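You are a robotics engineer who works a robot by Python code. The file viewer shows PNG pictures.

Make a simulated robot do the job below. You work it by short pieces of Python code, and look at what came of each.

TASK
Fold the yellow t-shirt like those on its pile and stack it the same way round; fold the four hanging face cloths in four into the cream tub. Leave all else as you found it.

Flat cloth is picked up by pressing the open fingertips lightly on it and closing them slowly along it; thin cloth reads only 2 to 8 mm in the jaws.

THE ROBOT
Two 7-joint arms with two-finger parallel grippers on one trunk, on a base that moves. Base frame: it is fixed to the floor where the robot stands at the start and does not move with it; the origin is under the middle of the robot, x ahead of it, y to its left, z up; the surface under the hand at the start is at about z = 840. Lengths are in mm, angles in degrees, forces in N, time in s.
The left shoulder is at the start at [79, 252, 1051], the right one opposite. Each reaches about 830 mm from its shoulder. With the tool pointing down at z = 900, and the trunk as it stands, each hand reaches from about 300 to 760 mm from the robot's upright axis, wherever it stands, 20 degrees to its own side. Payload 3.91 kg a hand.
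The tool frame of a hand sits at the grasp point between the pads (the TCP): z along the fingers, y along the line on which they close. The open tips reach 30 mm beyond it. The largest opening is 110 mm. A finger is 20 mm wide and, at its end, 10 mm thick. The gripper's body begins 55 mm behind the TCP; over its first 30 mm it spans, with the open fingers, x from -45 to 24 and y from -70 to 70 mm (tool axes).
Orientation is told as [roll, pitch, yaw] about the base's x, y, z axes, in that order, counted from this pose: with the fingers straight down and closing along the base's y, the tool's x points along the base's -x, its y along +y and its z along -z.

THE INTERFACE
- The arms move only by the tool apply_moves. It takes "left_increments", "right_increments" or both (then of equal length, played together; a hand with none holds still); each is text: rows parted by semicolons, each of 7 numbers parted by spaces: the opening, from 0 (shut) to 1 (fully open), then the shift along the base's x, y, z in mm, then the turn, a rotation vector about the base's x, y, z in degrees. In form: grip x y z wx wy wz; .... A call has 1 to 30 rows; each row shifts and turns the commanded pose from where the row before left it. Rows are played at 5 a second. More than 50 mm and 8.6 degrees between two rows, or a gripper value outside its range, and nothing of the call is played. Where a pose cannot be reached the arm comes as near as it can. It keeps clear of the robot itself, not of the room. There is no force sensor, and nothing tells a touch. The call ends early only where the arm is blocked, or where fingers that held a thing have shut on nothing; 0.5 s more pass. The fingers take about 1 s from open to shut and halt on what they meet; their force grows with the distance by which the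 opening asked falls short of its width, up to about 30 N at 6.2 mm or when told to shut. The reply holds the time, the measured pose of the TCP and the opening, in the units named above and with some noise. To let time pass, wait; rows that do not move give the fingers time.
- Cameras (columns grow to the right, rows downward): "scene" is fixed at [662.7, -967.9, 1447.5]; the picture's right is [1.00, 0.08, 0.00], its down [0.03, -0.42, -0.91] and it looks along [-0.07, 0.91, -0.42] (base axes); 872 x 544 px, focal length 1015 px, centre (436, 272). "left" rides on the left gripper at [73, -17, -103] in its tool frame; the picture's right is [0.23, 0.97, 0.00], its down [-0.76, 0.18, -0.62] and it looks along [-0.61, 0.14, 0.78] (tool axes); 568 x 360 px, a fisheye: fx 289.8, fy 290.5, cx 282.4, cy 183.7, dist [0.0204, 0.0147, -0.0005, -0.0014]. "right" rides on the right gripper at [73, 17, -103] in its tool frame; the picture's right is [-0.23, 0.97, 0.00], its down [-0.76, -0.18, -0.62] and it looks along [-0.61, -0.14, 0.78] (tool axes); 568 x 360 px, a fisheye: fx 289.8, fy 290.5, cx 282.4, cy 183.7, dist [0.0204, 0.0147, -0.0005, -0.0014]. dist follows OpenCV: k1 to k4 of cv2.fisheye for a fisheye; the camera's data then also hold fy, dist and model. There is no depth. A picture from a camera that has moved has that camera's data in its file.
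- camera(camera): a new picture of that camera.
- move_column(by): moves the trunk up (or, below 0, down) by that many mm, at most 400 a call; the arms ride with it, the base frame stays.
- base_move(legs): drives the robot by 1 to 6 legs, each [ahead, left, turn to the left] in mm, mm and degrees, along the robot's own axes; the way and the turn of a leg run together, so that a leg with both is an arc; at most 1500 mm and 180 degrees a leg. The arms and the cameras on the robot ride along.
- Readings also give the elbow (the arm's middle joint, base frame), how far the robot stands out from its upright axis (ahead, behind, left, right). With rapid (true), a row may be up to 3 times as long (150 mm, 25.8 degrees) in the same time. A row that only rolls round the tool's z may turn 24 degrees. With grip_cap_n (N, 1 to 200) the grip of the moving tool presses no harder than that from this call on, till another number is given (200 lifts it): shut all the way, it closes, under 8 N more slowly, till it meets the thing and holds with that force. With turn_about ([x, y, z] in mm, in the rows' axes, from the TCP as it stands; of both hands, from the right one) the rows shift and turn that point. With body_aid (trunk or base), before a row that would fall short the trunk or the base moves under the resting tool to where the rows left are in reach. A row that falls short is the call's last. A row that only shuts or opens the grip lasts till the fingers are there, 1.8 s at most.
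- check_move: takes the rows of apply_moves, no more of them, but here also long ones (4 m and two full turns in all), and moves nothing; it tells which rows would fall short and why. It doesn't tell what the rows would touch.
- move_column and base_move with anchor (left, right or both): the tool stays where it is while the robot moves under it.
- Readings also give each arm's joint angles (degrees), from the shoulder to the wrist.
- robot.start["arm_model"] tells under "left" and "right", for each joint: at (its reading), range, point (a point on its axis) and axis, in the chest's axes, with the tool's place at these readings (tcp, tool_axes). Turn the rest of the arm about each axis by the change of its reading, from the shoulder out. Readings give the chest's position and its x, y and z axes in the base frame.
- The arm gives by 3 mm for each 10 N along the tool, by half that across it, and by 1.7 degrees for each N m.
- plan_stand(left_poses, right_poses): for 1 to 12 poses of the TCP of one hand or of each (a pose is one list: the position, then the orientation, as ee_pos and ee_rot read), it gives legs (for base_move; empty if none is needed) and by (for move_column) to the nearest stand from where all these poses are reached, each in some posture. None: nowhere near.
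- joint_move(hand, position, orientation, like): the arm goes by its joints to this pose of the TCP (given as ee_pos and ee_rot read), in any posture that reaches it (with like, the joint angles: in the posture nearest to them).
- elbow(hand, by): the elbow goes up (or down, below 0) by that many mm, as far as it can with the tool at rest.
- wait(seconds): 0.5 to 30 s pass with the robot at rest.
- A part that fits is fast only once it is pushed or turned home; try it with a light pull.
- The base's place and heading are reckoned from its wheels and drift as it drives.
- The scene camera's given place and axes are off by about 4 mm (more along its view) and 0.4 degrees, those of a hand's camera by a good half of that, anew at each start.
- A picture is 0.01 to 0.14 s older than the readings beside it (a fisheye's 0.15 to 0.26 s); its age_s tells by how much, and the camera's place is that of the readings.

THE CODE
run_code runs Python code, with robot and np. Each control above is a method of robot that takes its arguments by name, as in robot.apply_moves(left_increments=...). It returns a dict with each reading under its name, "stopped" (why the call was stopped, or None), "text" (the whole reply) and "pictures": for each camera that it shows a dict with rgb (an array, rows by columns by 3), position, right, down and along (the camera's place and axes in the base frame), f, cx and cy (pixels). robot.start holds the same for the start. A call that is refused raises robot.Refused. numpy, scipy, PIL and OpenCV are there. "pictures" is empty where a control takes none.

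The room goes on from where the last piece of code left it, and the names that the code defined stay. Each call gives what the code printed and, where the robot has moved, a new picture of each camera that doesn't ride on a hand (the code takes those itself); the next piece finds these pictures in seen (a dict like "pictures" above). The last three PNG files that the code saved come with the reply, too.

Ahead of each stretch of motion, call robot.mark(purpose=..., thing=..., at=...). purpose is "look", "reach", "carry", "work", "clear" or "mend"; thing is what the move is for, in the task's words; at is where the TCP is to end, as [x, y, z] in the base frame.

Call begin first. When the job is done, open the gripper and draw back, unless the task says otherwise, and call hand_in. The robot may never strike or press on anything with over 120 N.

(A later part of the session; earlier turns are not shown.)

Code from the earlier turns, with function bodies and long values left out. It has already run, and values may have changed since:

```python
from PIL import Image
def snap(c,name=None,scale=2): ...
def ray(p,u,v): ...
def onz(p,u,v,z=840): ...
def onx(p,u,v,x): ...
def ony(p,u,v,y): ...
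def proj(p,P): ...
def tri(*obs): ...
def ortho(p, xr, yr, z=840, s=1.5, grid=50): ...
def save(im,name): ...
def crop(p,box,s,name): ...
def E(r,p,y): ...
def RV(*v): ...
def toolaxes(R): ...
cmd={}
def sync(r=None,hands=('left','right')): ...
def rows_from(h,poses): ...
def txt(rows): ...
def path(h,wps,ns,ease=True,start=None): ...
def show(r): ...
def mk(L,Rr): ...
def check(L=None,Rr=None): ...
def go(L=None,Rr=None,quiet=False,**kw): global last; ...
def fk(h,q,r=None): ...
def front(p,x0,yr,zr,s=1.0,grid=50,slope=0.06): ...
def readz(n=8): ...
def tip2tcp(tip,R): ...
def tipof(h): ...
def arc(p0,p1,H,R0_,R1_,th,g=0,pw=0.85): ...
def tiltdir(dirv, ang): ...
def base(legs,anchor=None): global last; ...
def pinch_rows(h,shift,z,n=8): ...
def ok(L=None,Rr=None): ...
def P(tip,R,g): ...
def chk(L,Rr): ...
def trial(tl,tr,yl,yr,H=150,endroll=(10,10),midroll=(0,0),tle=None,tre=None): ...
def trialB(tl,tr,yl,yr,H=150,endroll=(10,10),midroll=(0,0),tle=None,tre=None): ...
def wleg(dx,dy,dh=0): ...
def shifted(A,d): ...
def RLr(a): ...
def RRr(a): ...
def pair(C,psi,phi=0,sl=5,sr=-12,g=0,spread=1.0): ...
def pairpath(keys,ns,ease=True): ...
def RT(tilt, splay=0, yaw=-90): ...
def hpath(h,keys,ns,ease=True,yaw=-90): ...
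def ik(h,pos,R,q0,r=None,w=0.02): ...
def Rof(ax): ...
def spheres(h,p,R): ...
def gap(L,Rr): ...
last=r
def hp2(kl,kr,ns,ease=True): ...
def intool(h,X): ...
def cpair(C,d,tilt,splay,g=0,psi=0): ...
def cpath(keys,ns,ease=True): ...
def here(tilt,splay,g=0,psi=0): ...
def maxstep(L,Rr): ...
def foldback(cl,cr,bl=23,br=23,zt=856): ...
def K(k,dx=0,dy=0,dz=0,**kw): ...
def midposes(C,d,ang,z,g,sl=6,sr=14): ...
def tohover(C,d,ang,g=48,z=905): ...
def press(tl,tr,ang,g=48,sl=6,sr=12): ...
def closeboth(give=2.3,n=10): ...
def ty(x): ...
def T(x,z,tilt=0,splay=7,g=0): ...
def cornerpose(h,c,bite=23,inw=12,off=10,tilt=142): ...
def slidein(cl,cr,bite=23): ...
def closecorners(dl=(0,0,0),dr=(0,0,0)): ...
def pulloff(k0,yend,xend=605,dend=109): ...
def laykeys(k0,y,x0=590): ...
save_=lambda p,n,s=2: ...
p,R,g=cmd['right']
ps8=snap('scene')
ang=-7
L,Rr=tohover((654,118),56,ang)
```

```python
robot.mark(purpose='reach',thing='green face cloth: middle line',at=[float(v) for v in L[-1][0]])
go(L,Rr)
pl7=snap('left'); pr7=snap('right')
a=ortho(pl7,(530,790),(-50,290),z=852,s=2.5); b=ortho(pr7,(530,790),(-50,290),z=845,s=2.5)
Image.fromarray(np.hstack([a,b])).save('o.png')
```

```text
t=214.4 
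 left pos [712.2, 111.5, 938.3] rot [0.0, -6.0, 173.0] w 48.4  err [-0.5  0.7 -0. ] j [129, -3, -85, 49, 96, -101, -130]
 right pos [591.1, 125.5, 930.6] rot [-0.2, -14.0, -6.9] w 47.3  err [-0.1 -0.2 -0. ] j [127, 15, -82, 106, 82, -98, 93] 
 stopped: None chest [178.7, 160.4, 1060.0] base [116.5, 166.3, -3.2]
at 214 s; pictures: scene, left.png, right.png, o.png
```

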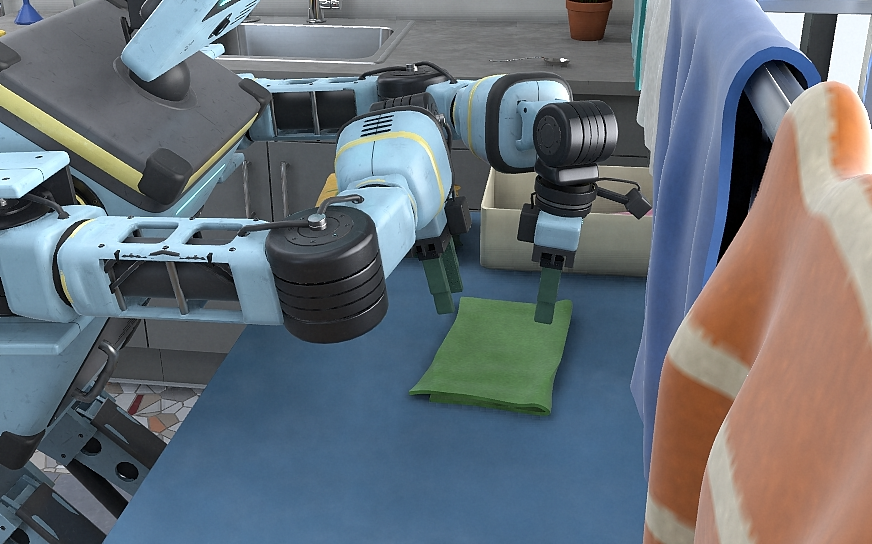

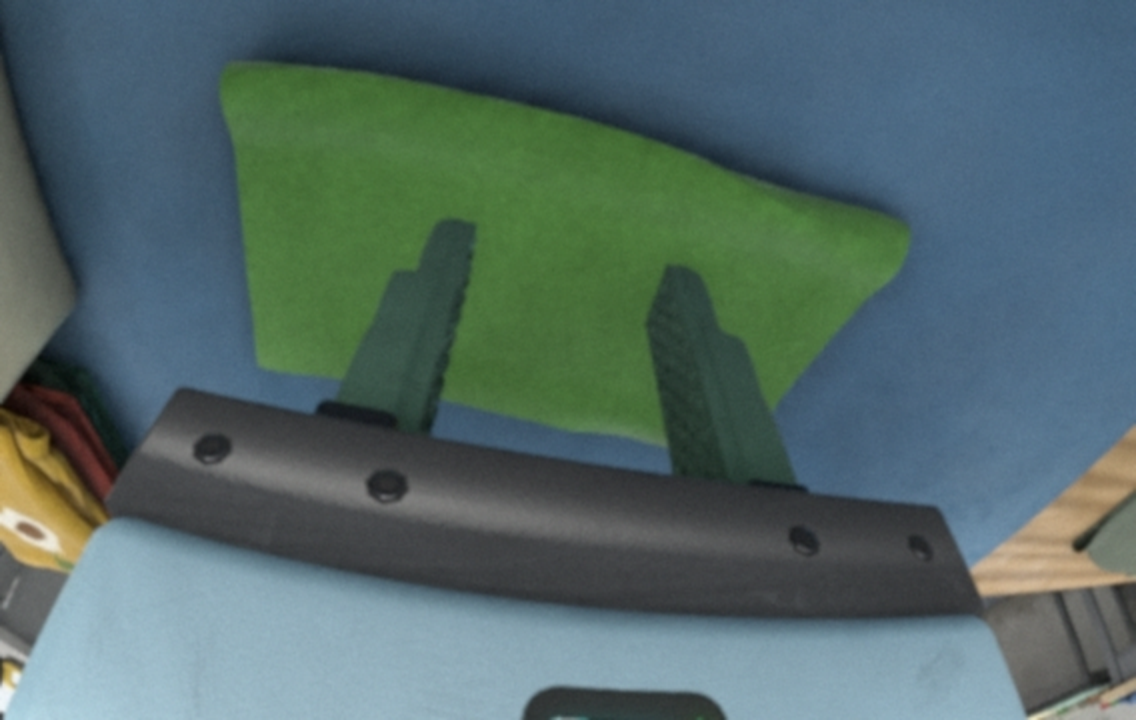

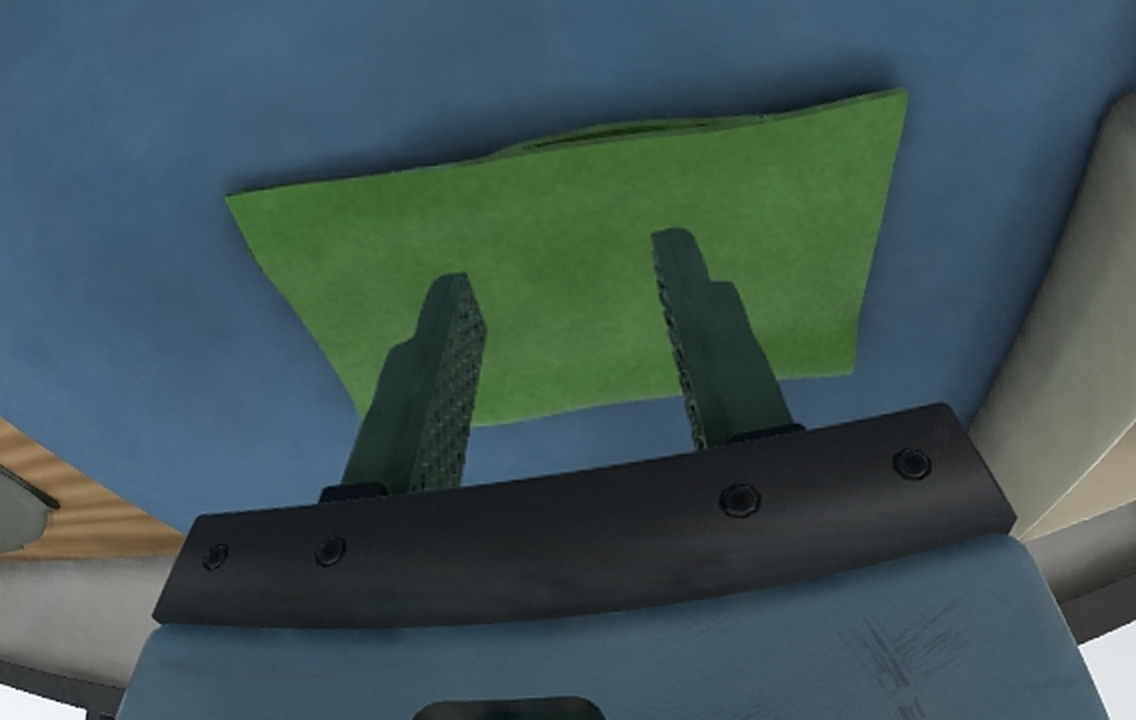

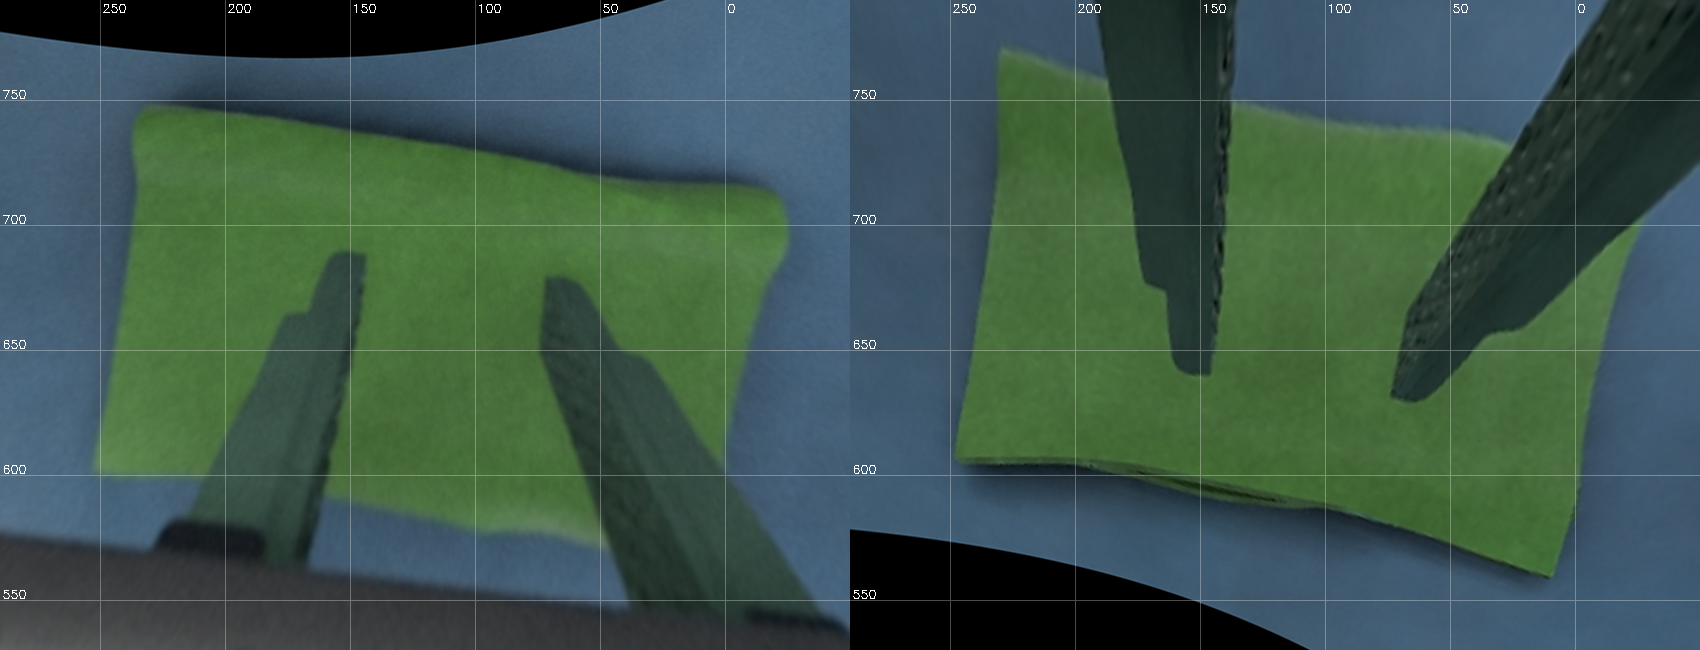

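```python
ang=-7.5
robot.mark(purpose='reach',thing='green face cloth: middle line',at=[712,108,879])
press((712,108,849),(597,123.5,842),ang)
closeboth()
pl8=snap('left'); pr8=snap('right')
```

```text
t=216.0 
 left pos [714.3, 107.6, 881.9] rot [-0.3, -5.7, 172.7] w 48.0  err [-0.8  0.   3.1] j [124, -3, -87, 49, 93, -97, -131]
 right pos [590.8, 124.4, 873.6] rot [-0.2, -12.2, -7.4] w 47.3  err [-0.   0.1  2.3] j [122, 16, -87, 106, 77, -94, 93] 
 stopped: None chest [178.0, 160.3, 1060.7] base [116.5, 166.3, -3.2]
t=225.0 
 left pos [714.3, 107.4, 883.2] rot [0.0, -5.6, 172.5] w 8.8  err [-0.8 -0.2  3.6] j [124, -3, -87, 50, 93, -97, -131]
 right pos [590.3, 124.5, 873.7] rot [0.1, -12.2, -7.7] w 8.6  err [-0.5  0.2  2.4] j [121, 16, -87, 106, 77, -94, 94] 
 stopped: None chest [177.9, 160.4, 1060.7] base [116.5, 166.3, -3.2]
at 225 s; pictures: scene, left.png, right.png
```

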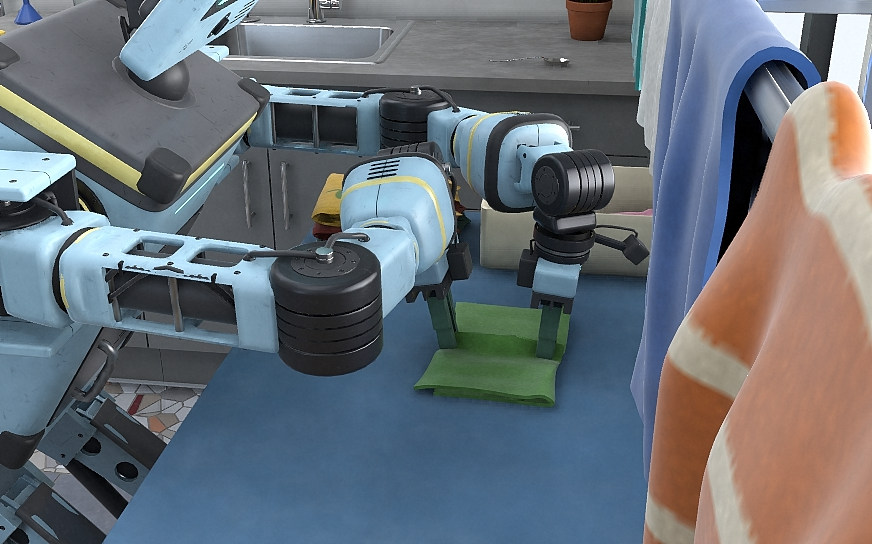

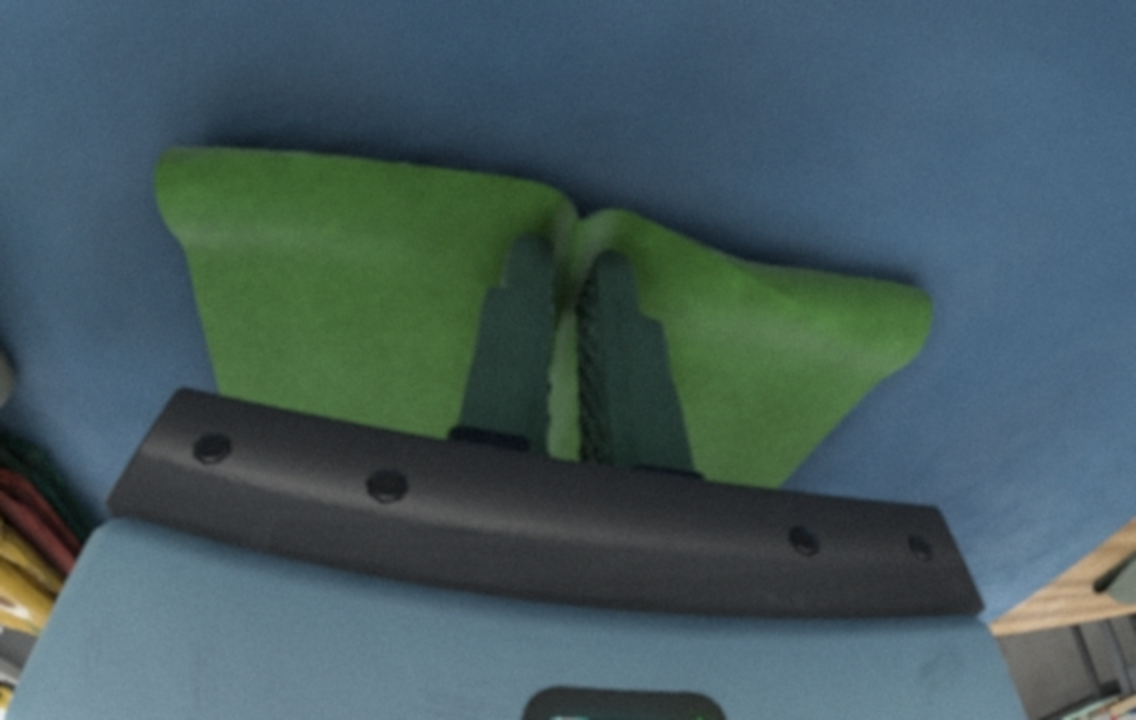

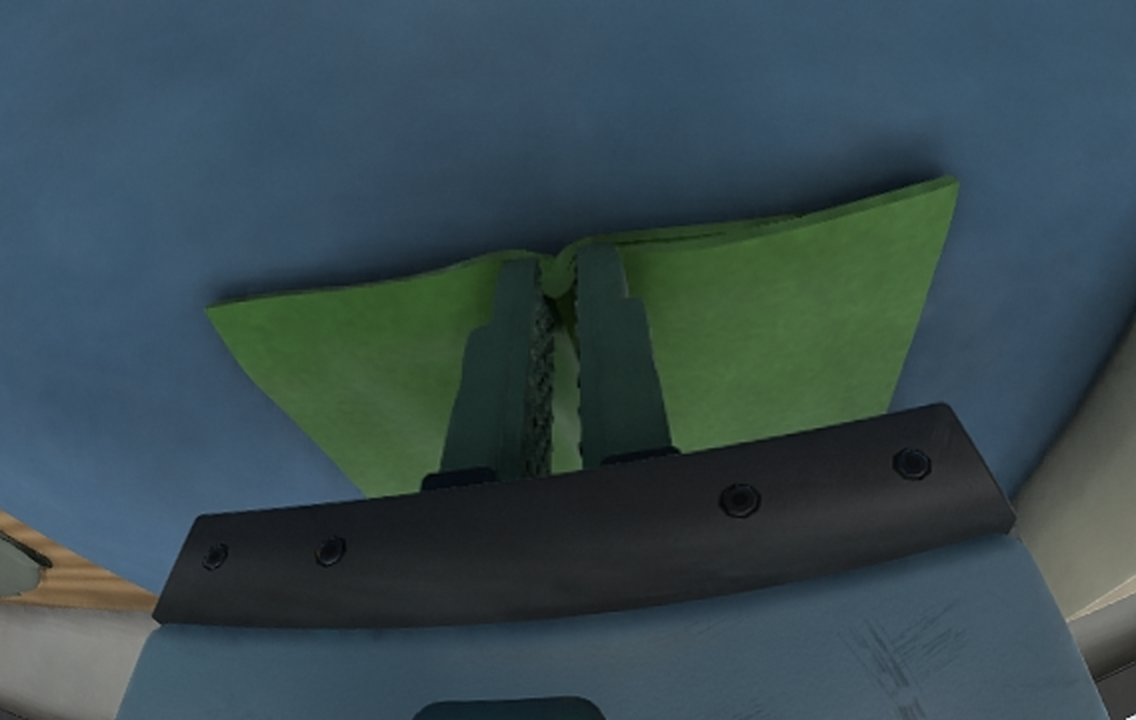

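```python
k0=here(0,9,0,-90+3.5+ang); d=k0[3]; print(np.round(k0,1))
L,Rr=cpath([k0,[654,122,945,d,0,9,0,-90]],[6]); ok(L,Rr); print(gap(L,Rr))
robot.mark(purpose='work',thing='green face cloth: second fold',at=[float(v) for v in L[-1][0]])
go(L,Rr)
pl8=snap('left'); pr8=snap('right'); ps8=snap('scene'); crop(ps8,(380,220,640,440),5,'scene.png')
```

```text
[654.5 115.8 845.9  58.    0.    9.    0.  -94. ]
[44. 44. 44. 44. 44. 44.]
t=226.7 
 left pos [716.4, 118.5, 978.5] rot [0.0, -8.9, 176.2] w 8.4  err [-0.2  0.3  0.4] j [133, -6, -83, 40, 98, -107, -132]
 right pos [591.4, 124.7, 971.2] rot [0.1, -8.8, -3.6] w 8.6  err [-0.  -1.1  0.1] j [130, 15, -79, 101, 90, -101, 86] 
 stopped: None chest [179.3, 160.1, 1059.3] base [116.5, 166.3, -3.2]
at 227 s; pictures: scene, left.png, right.png, scene.png
```

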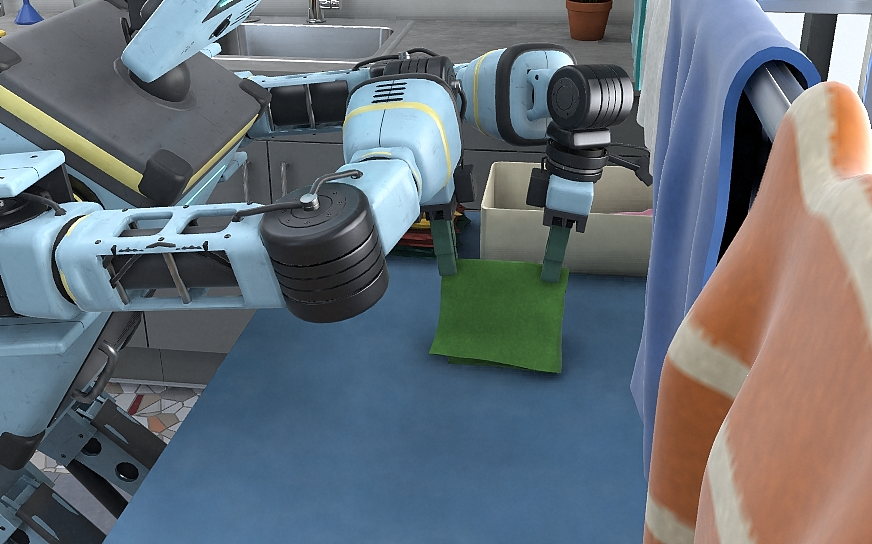

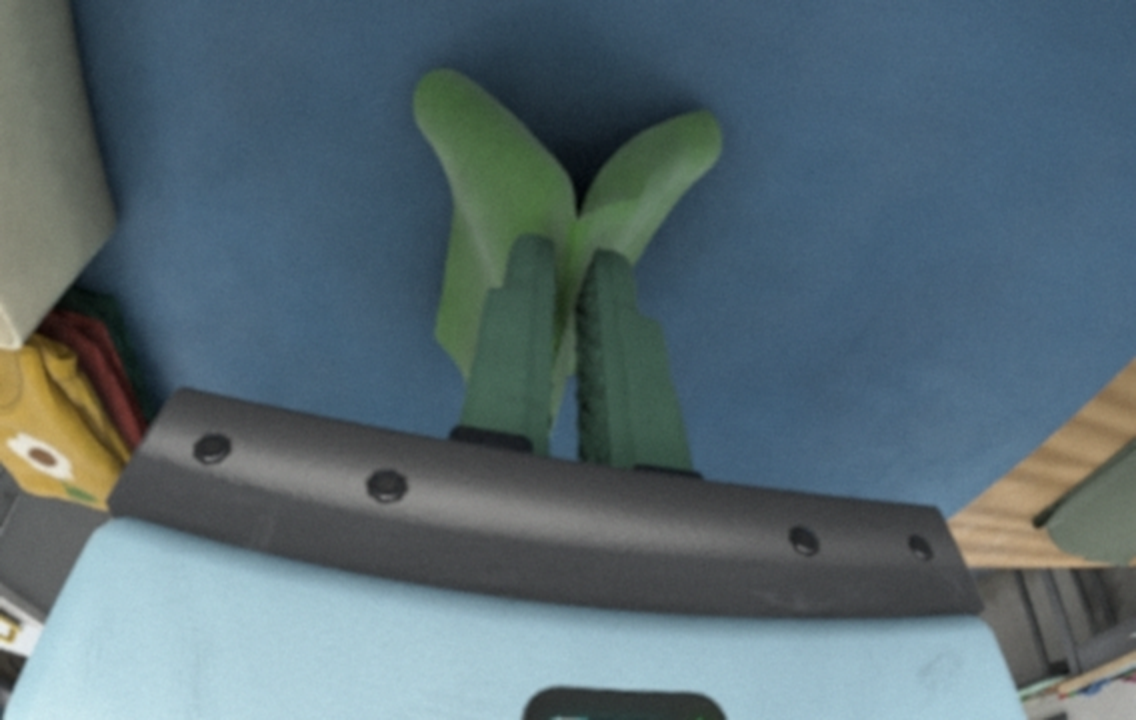

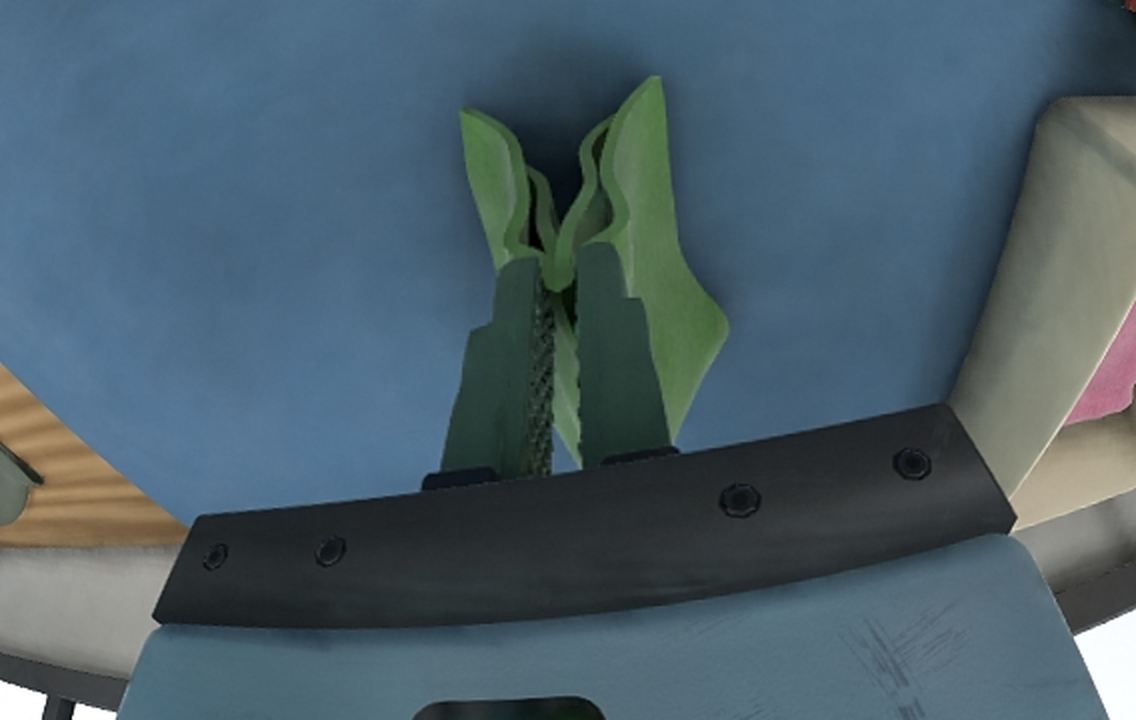

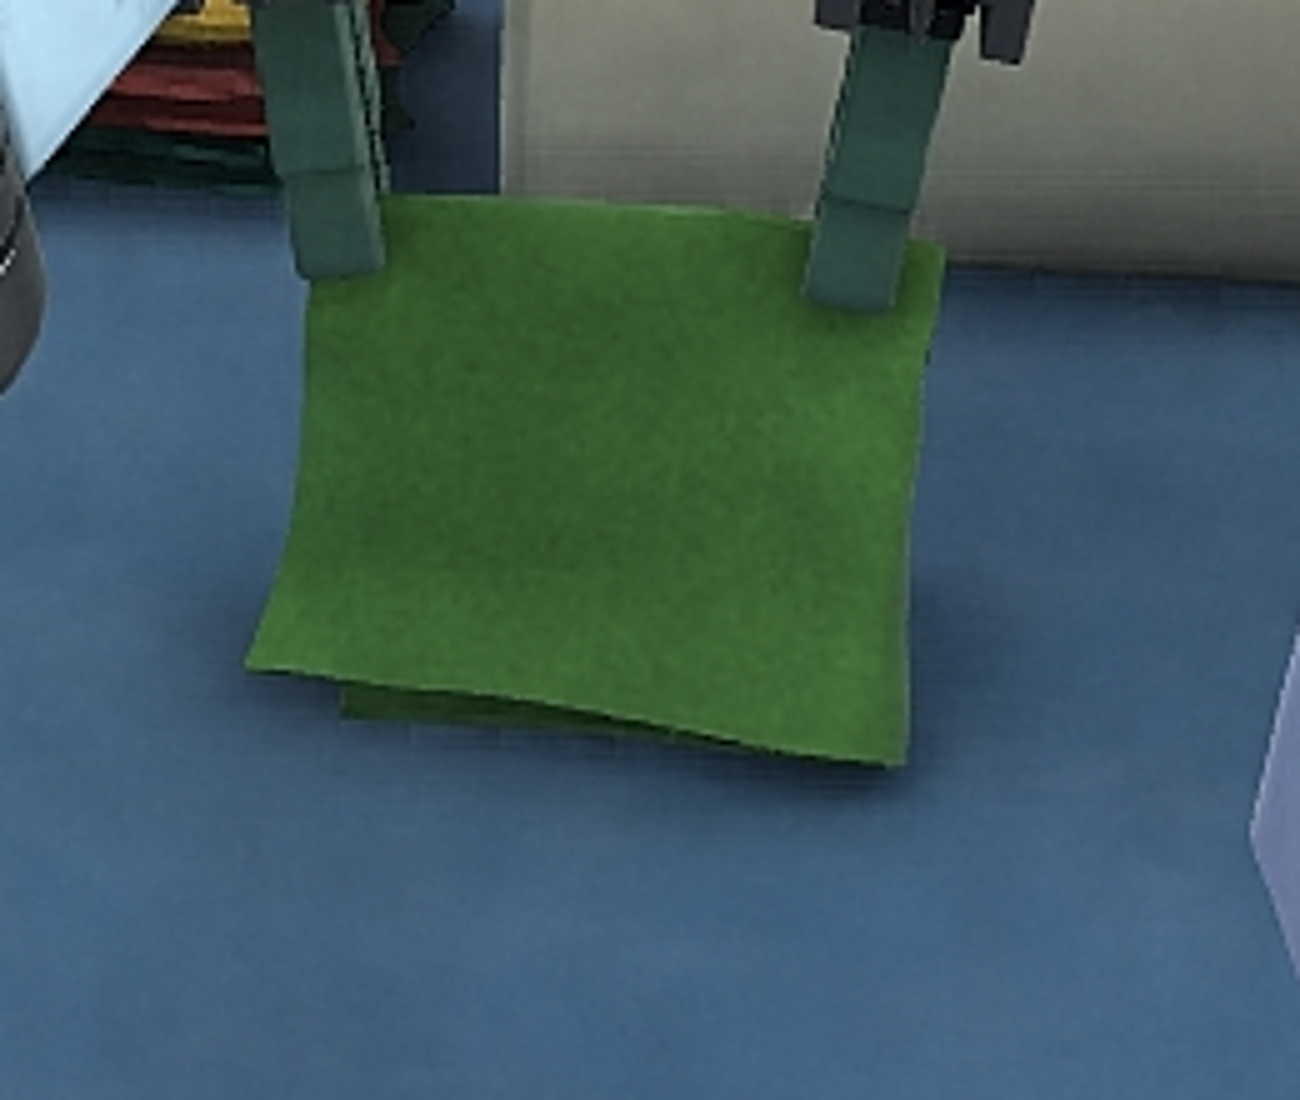

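```python
k0=here(0,9,0,-90); k0[3]=d
L,Rr=cpath([k0,[650,145,1015,d,3,10,0,-50],[650,165,1072,d,8,11,0,0]],[7,9]); ok(L,Rr); print(gap(L,Rr))
robot.mark(purpose='carry',thing='green face cloth to the cream tub',at=[790,505,1000])
go(L,Rr)
b=last['robot x, y, heading']; print(b)
base([wleg(138-b[0],398-b[1],-3.6-b[2])])
pl8=snap('left'); pr8=snap('right')
print(here(8,11))
```

```text
[45. 45. 46. 46. 47. 47. 48. 48. 49. 49. 50. 50. 51. 51. 51. 52.]
t=230.5 
 left pos [649.4, 229.2, 1105.6] rot [7.9, -10.7, -95.1] w 7.7  err [-0.4  0.3  0.9] j [144, 28, -78, 88, 107, -98, -25]
 right pos [641.7, 101.2, 1098.3] rot [-8.0, -11.0, 87.9] w 7.9  err [-0.3 -0.4  0.6] j [139, 17, -71, 84, 100, -102, -20] 
 stopped: None chest [178.7, 160.5, 1061.0] base [116.5, 166.3, -3.2]
[116.5, 166.3, -3.2]
t=233.3 
 left pos [674.7, 455.7, 1104.9] rot [7.9, -11.1, -95.5] w 7.7  err [ 24.9 226.8   0.2] j [146, 28, -80, 88, 108, -97, -25]
 right pos [665.5, 327.2, 1098.1] rot [-8.1, -11.0, 87.2] w 7.9  err [ 23.5 225.6   0.4] j [140, 17, -72, 84, 100, -101, -20] 
 stopped: None chest [203.2, 391.4, 1060.1] base [141.2, 400.8, -4.1]
[np.float64(674.127432359454), np.float64(391.13209772734047), np.float64(1072.3427929315774), np.float64(58.62375072461753), 8, 11, 0, 0]
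at 234 s; pictures: scene, left.png, right.png
```

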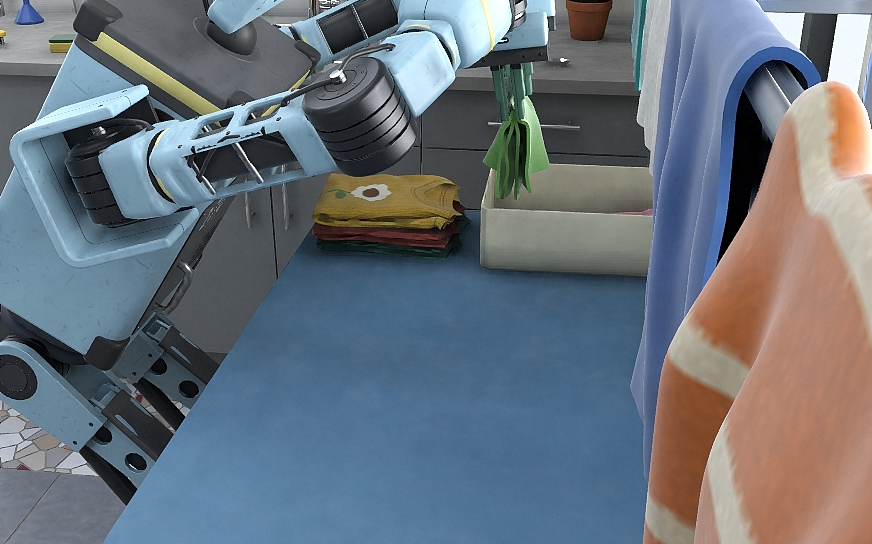

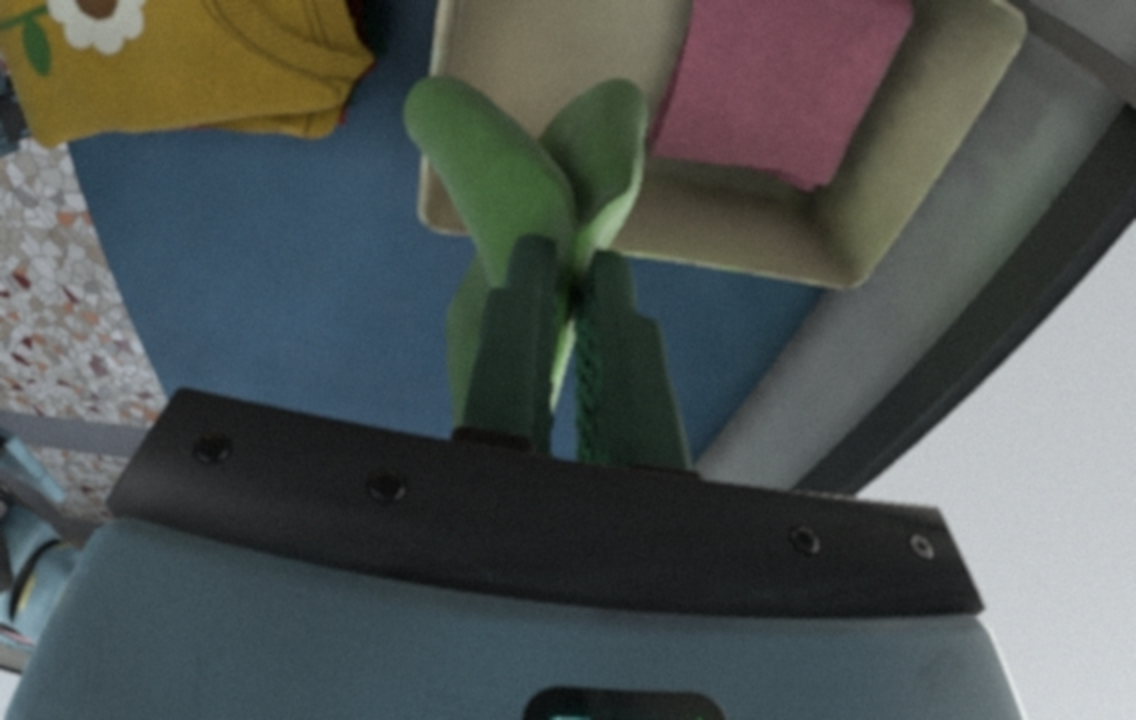

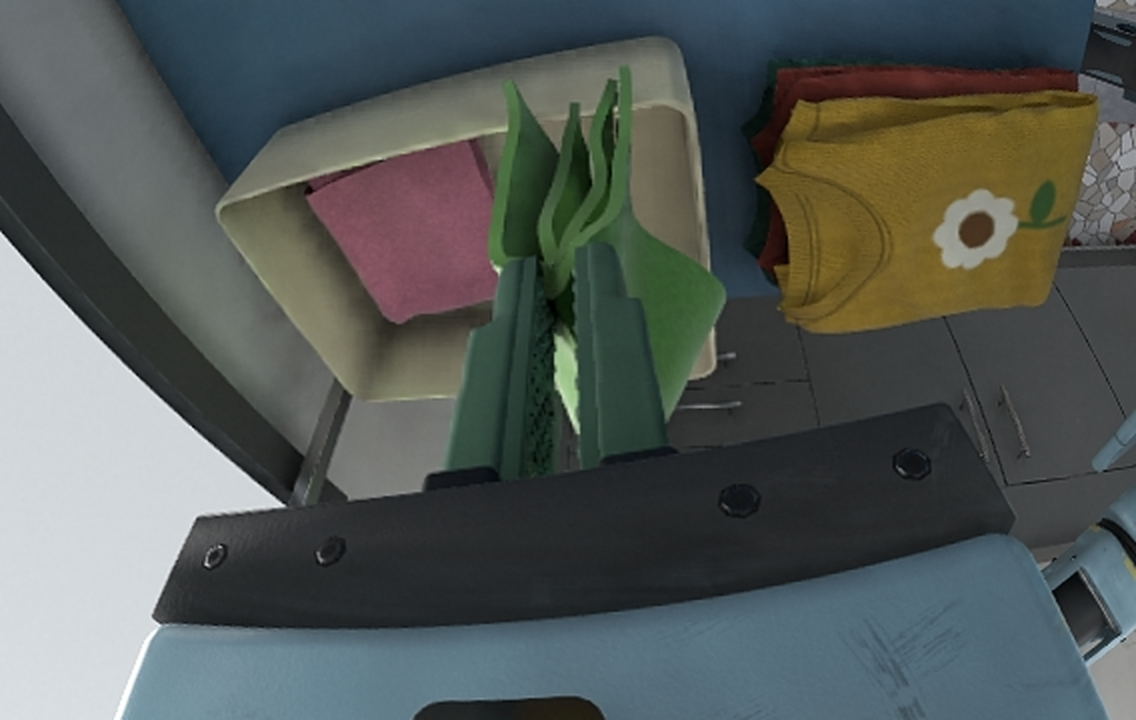

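```python
print('near-right rim corner',tri((pl8,426/2,226/2),(pr8,674/2,42/2)))
print('far-right rim corner',tri((pl8,860/2,286/2),(pr8,217/2,206/2)))
print('far-left rim corner',tri((pl8,1024/2,14/2),(pr8,354/2,398/2)))
print('near-left',onz(pr8,716/2,374/2,938))
print('pink',onz(pl8,652/2,155/2,856),onz(pl8,815/2,190/2,868),onz(pl8,912/2,5/2,870))
print('pink r',onz(pr8,475/2,140/2,850),onz(pr8,306/2,192/2,864),onz(pr8,398/2,322/2,868))
a=ortho(pl8,(590,950),(300,600),z=938,s=2); b=ortho(pr8,(590,950),(300,600),z=935,s=2); c=ortho(pr8,(590,950),(300,600),z=843,s=2)
Image.fromarray(np.hstack([a,b,c])).save('o.png')
```

```text
near-right rim corner (array([629.3, 335.3, 907.6]), [2.9, 2.9])
far-right rim corner (array([913.4, 337.8, 931.9]), [3.2, 3.2])
far-left rim corner (array([936.8, 543.9, 922. ]), [1.2, 1.2])
near-left [642.7 547.  938. ]
pink [769.  368.2 856. ] [892.1 367.7 868. ] [899.1 515.3 870. ]
pink r [769.3 388.1 850. ] [899.6 380.4 864. ] [894.1 517.6 868. ]
at 234 s; pictures: o.png
```

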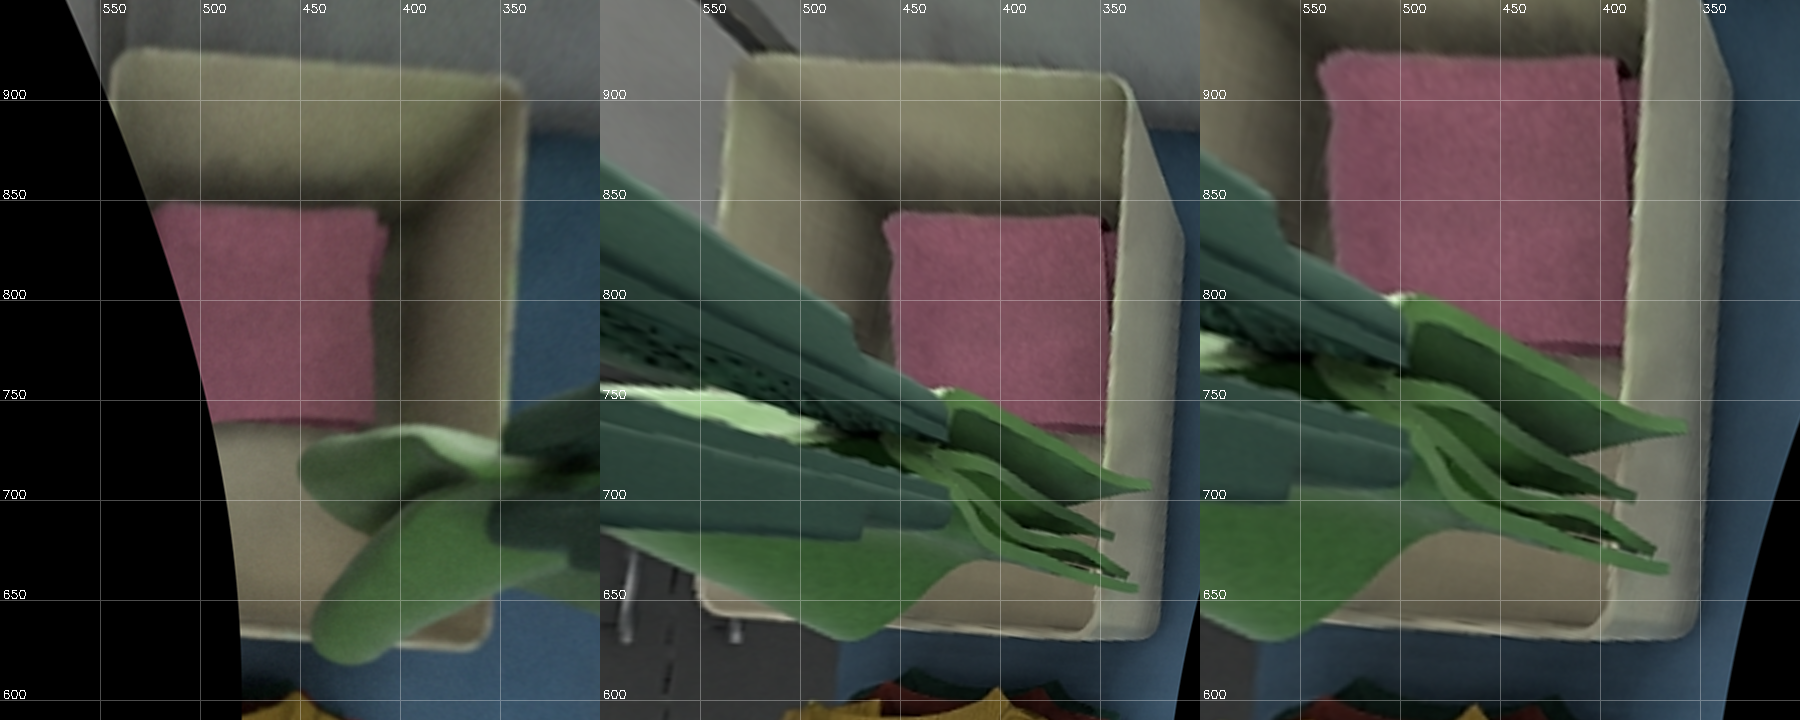

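```python
def railgap(L,Rr):
    out=[]
    for a,b in zip(L,Rr):
        m=1e9
        for h,q in (('left',a),('right',b)):
            c,r=spheres(h,q[0],q[1]); dd=np.hypot(c[:,0]-(812+0.06*c[:,1]),c[:,2]-1338)-r-12; m=min(m,dd.min())
        out.append(round(m))
    return out
def T(x,z,tilt=0,splay=7,g=0,dy=-4): return [x,ty(x)+dy,z,d,tilt,splay,g,0]
k0=here(8,11); k0[3]=d
keys=[k0,K(T(735,1064,11,9),dy=-10),T(800,1015,16,8),T(815,958,15,7),T(777,945,12,7),T(734,927,8,7),T(698,903,4,7),T(673,885,1,7)]
L,Rr=cpath(keys,[4,4,3,3,3,3,3]); ok(L,Rr); print(gap(L,Rr)); print(railgap(L,Rr))
```

```text
[52. 49. 47. 45. 44. 43. 42. 41. 40. 38. 37. 37. 37. 37. 37. 37. 37. 37.
 37. 37. 37. 37. 37.]
[116, 106, 96, 86, 76, 70, 69, 73, 83, 99, 110, 117, 125, 134, 144, 155, 165, 177, 187, 197, 205, 210, 213]
at 236 s; pictures: scene
```

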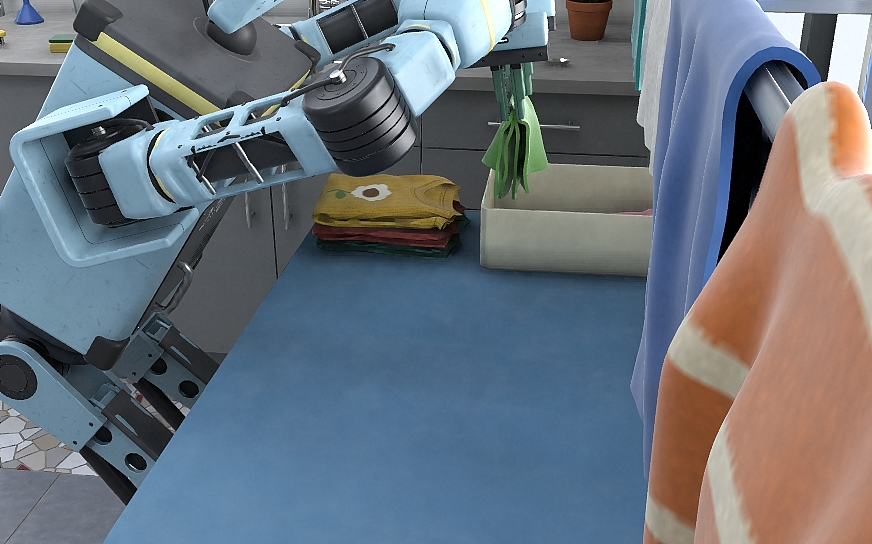

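```python
L,Rr=cpath(keys[:4],[4,4,3]); ok(L,Rr)
robot.mark(purpose='carry',thing='green face cloth into the cream tub',at=[673,510,918])
go(L,Rr)
pl8=snap('left'); pr8=snap('right')
```

```text
t=238.4 
 left pos [810.8, 506.7, 990.1] rot [15.4, -6.7, -95.4] w 7.7  err [-0.3  0.6 -0.2] j [134, 27, -86, 73, 91, -86, -44]
 right pos [803.0, 383.6, 982.7] rot [-15.0, -6.8, 88.5] w 7.9  err [-0.5  0.6 -0.6] j [132, -2, -82, 50, 85, -86, -40] 
 stopped: None chest [203.0, 392.2, 1059.5] base [141.2, 401.1, -4.1]
at 239 s; pictures: scene, left.png, right.png
```

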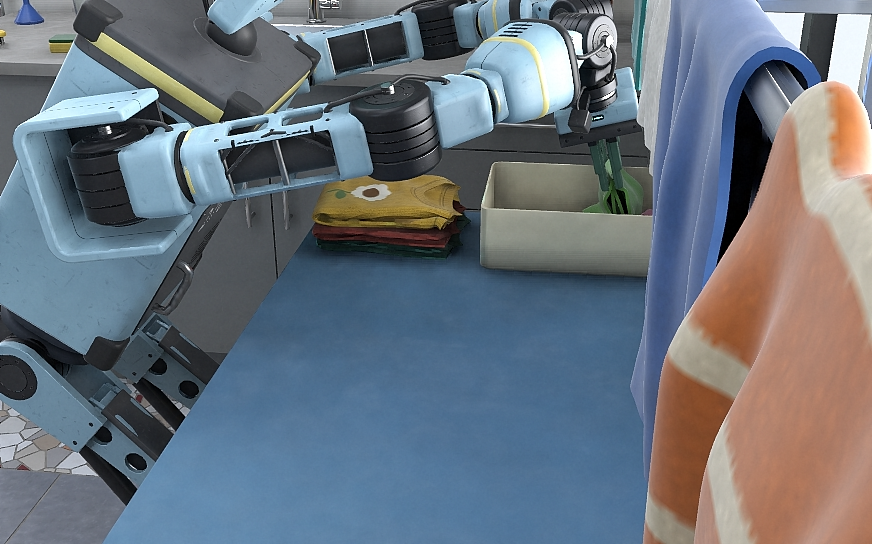

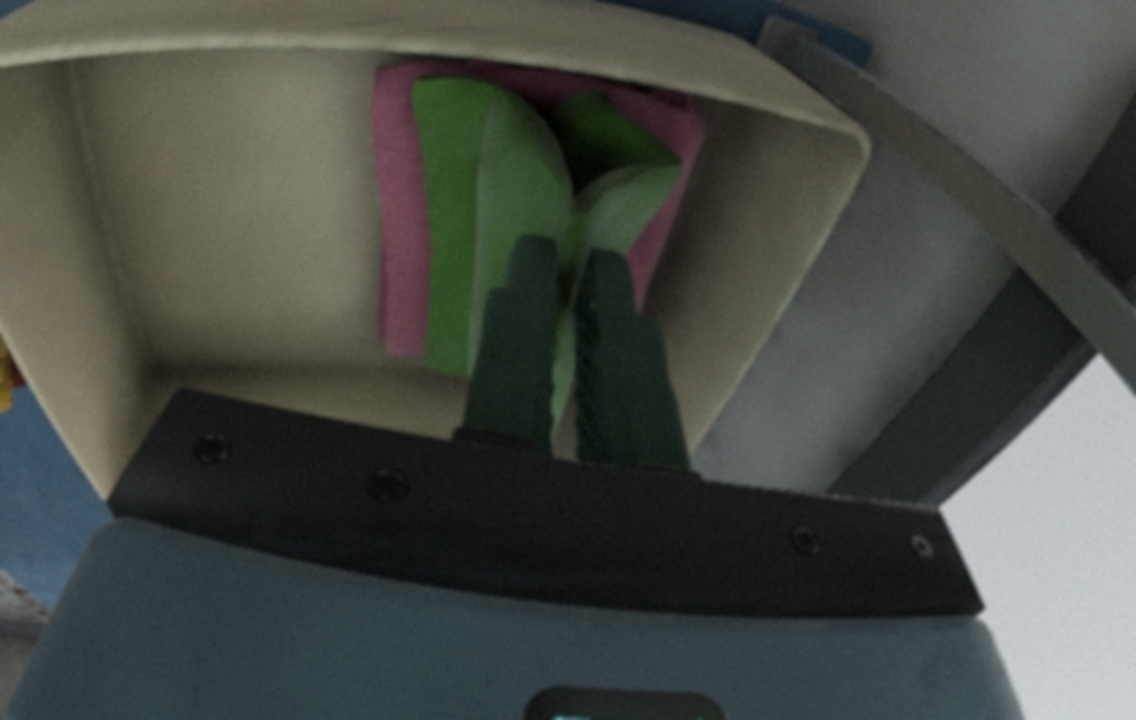

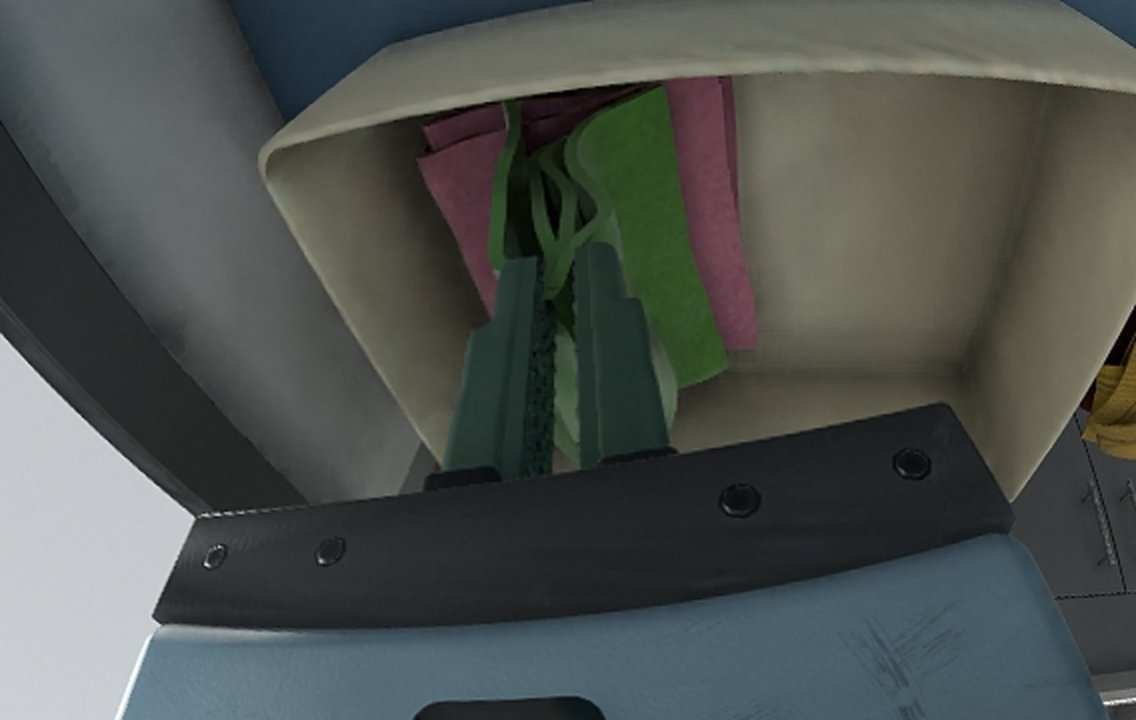

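```python
print('green end left',tri((pl8,414/2,80/2),(pr8,728/2,368/2)))
print('green end right',tri((pl8,426/2,368/2),(pr8,667/2,85/2)))
print('pink left',tri((pl8,377/2,68/2),(pr8,756/2,349/2)))
print('pink right',onz(pl8,388/2,354/2,858))
print('pink far',onz(pl8,703/2,122/2,872),onz(pr8,417/2,158/2,868))
print('tub floor near corners',tri((pl8,148/2,358/2),(pr8,1040/2,88/2)),tri((pl8,72/2,60/2),(pr8,966/2,374/2)))
print('far rim',onz(pl8,866/2,140/2,938),onz(pr8,262/2,160/2,932))
crop(pl8,(170,10,380,220),5,'a.png'); crop(pr8,(190,20,400,230),5,'b.png')
```

```text
green end left (array([782.3, 519.6, 864.8]), [1.3, 1.3])
green end right (array([788.1, 369.7, 869.2]), [0.4, 0.4])
pink left (array([768.1, 520. , 851.7]), [1.2, 1.2])
pink right [768.1 370.3 858. ]
pink far [897.2 513.3 872. ] [897.1 380.  868. ]
tub floor near corners (array([643.7, 383.2, 860.6]), [5.3, 5.3]) (array([652.3, 536.9, 859.7]), [2.8, 2.8])
far rim [919.6 543.  938. ] [909.9 340.1 932. ]
at 239 s; pictures: a.png, b.png
```

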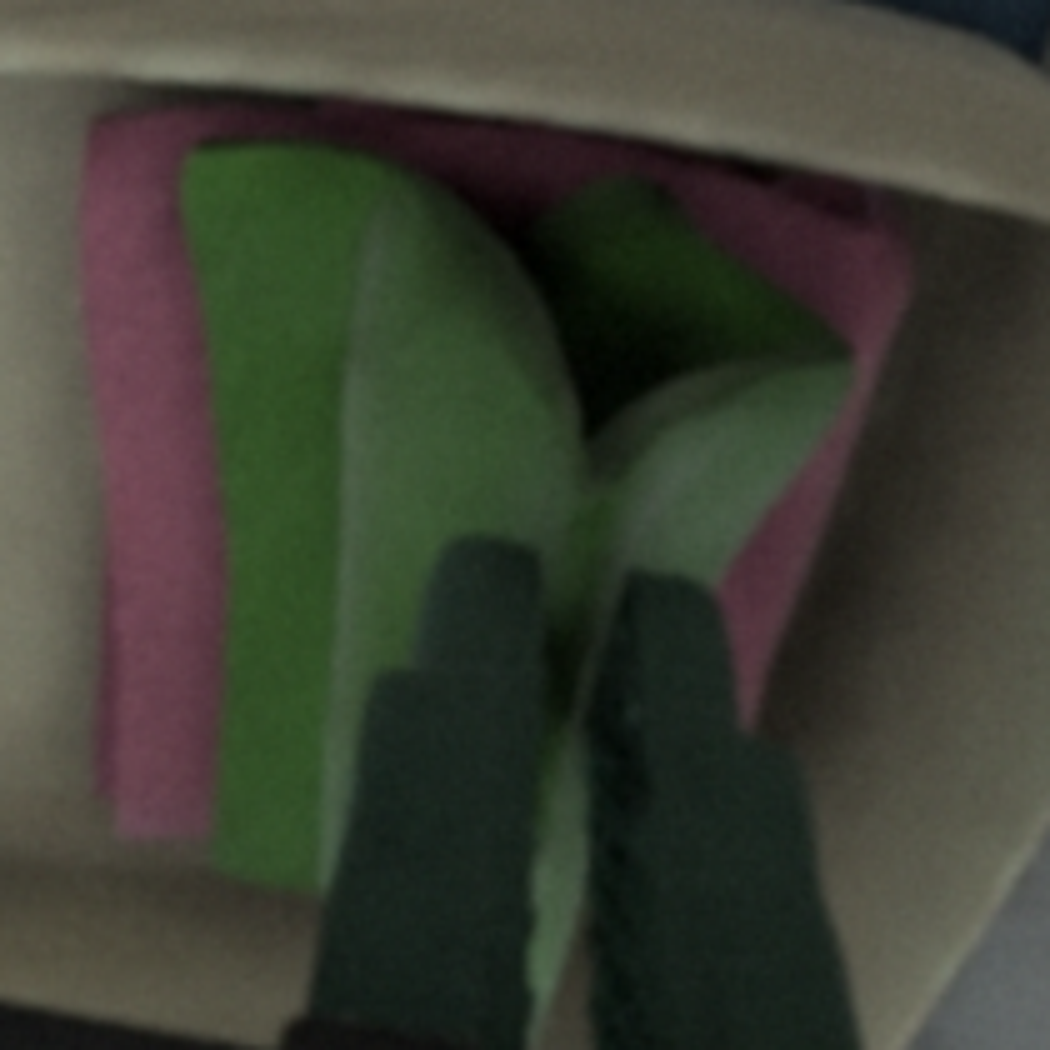

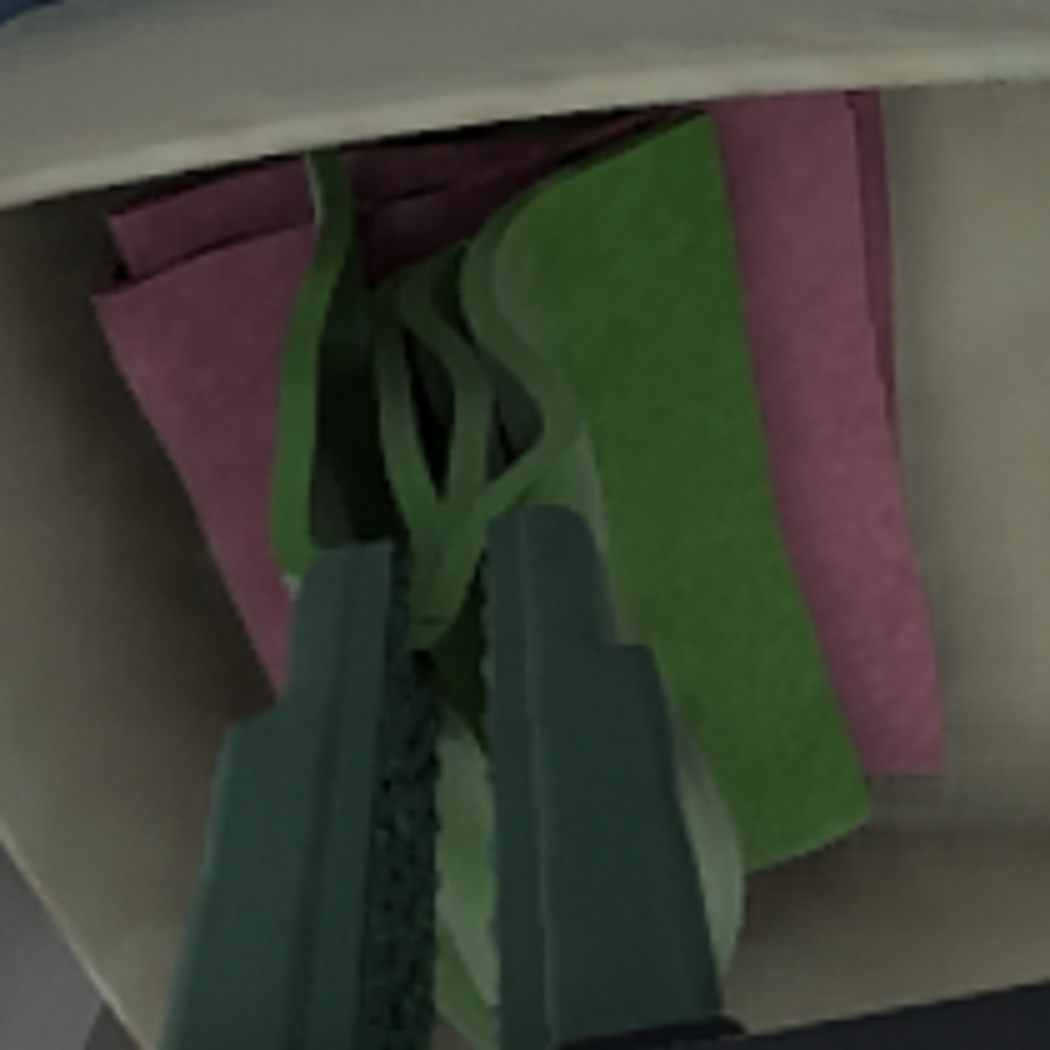

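```python
k0=here(15,7); k0[3]=d
L,Rr=cpath([k0,T(831,986,24,7),T(814,972,24,7),T(780,957,20,7),T(760,948,17,7)],[4,2,3,2]); ok(L,Rr); print(railgap(L,Rr))
robot.mark(purpose='carry',thing='green face cloth into the cream tub',at=[673,510,918])
go(L,Rr)
pl8=snap('left'); pr8=snap('right')
```

```text
[105, 102, 102, 103, 112, 127, 135, 141, 148, 152, 154]
t=241.2 
 left pos [754.8, 510.5, 979.7] rot [17.1, -6.7, -95.6] w 7.5  err [-0.3  1.  -0.3] j [135, 35, -88, 92, 90, -83, -33]
 right pos [747.8, 386.8, 972.9] rot [-17.0, -6.5, 88.5] w 7.7  err [ 0.3  0.4 -0.1] j [132, 6, -84, 73, 83, -86, -24] 
 stopped: None chest [203.0, 392.0, 1059.3] base [141.2, 401.1, -4.1]
at 241 s; pictures: scene, left.png, right.png
```

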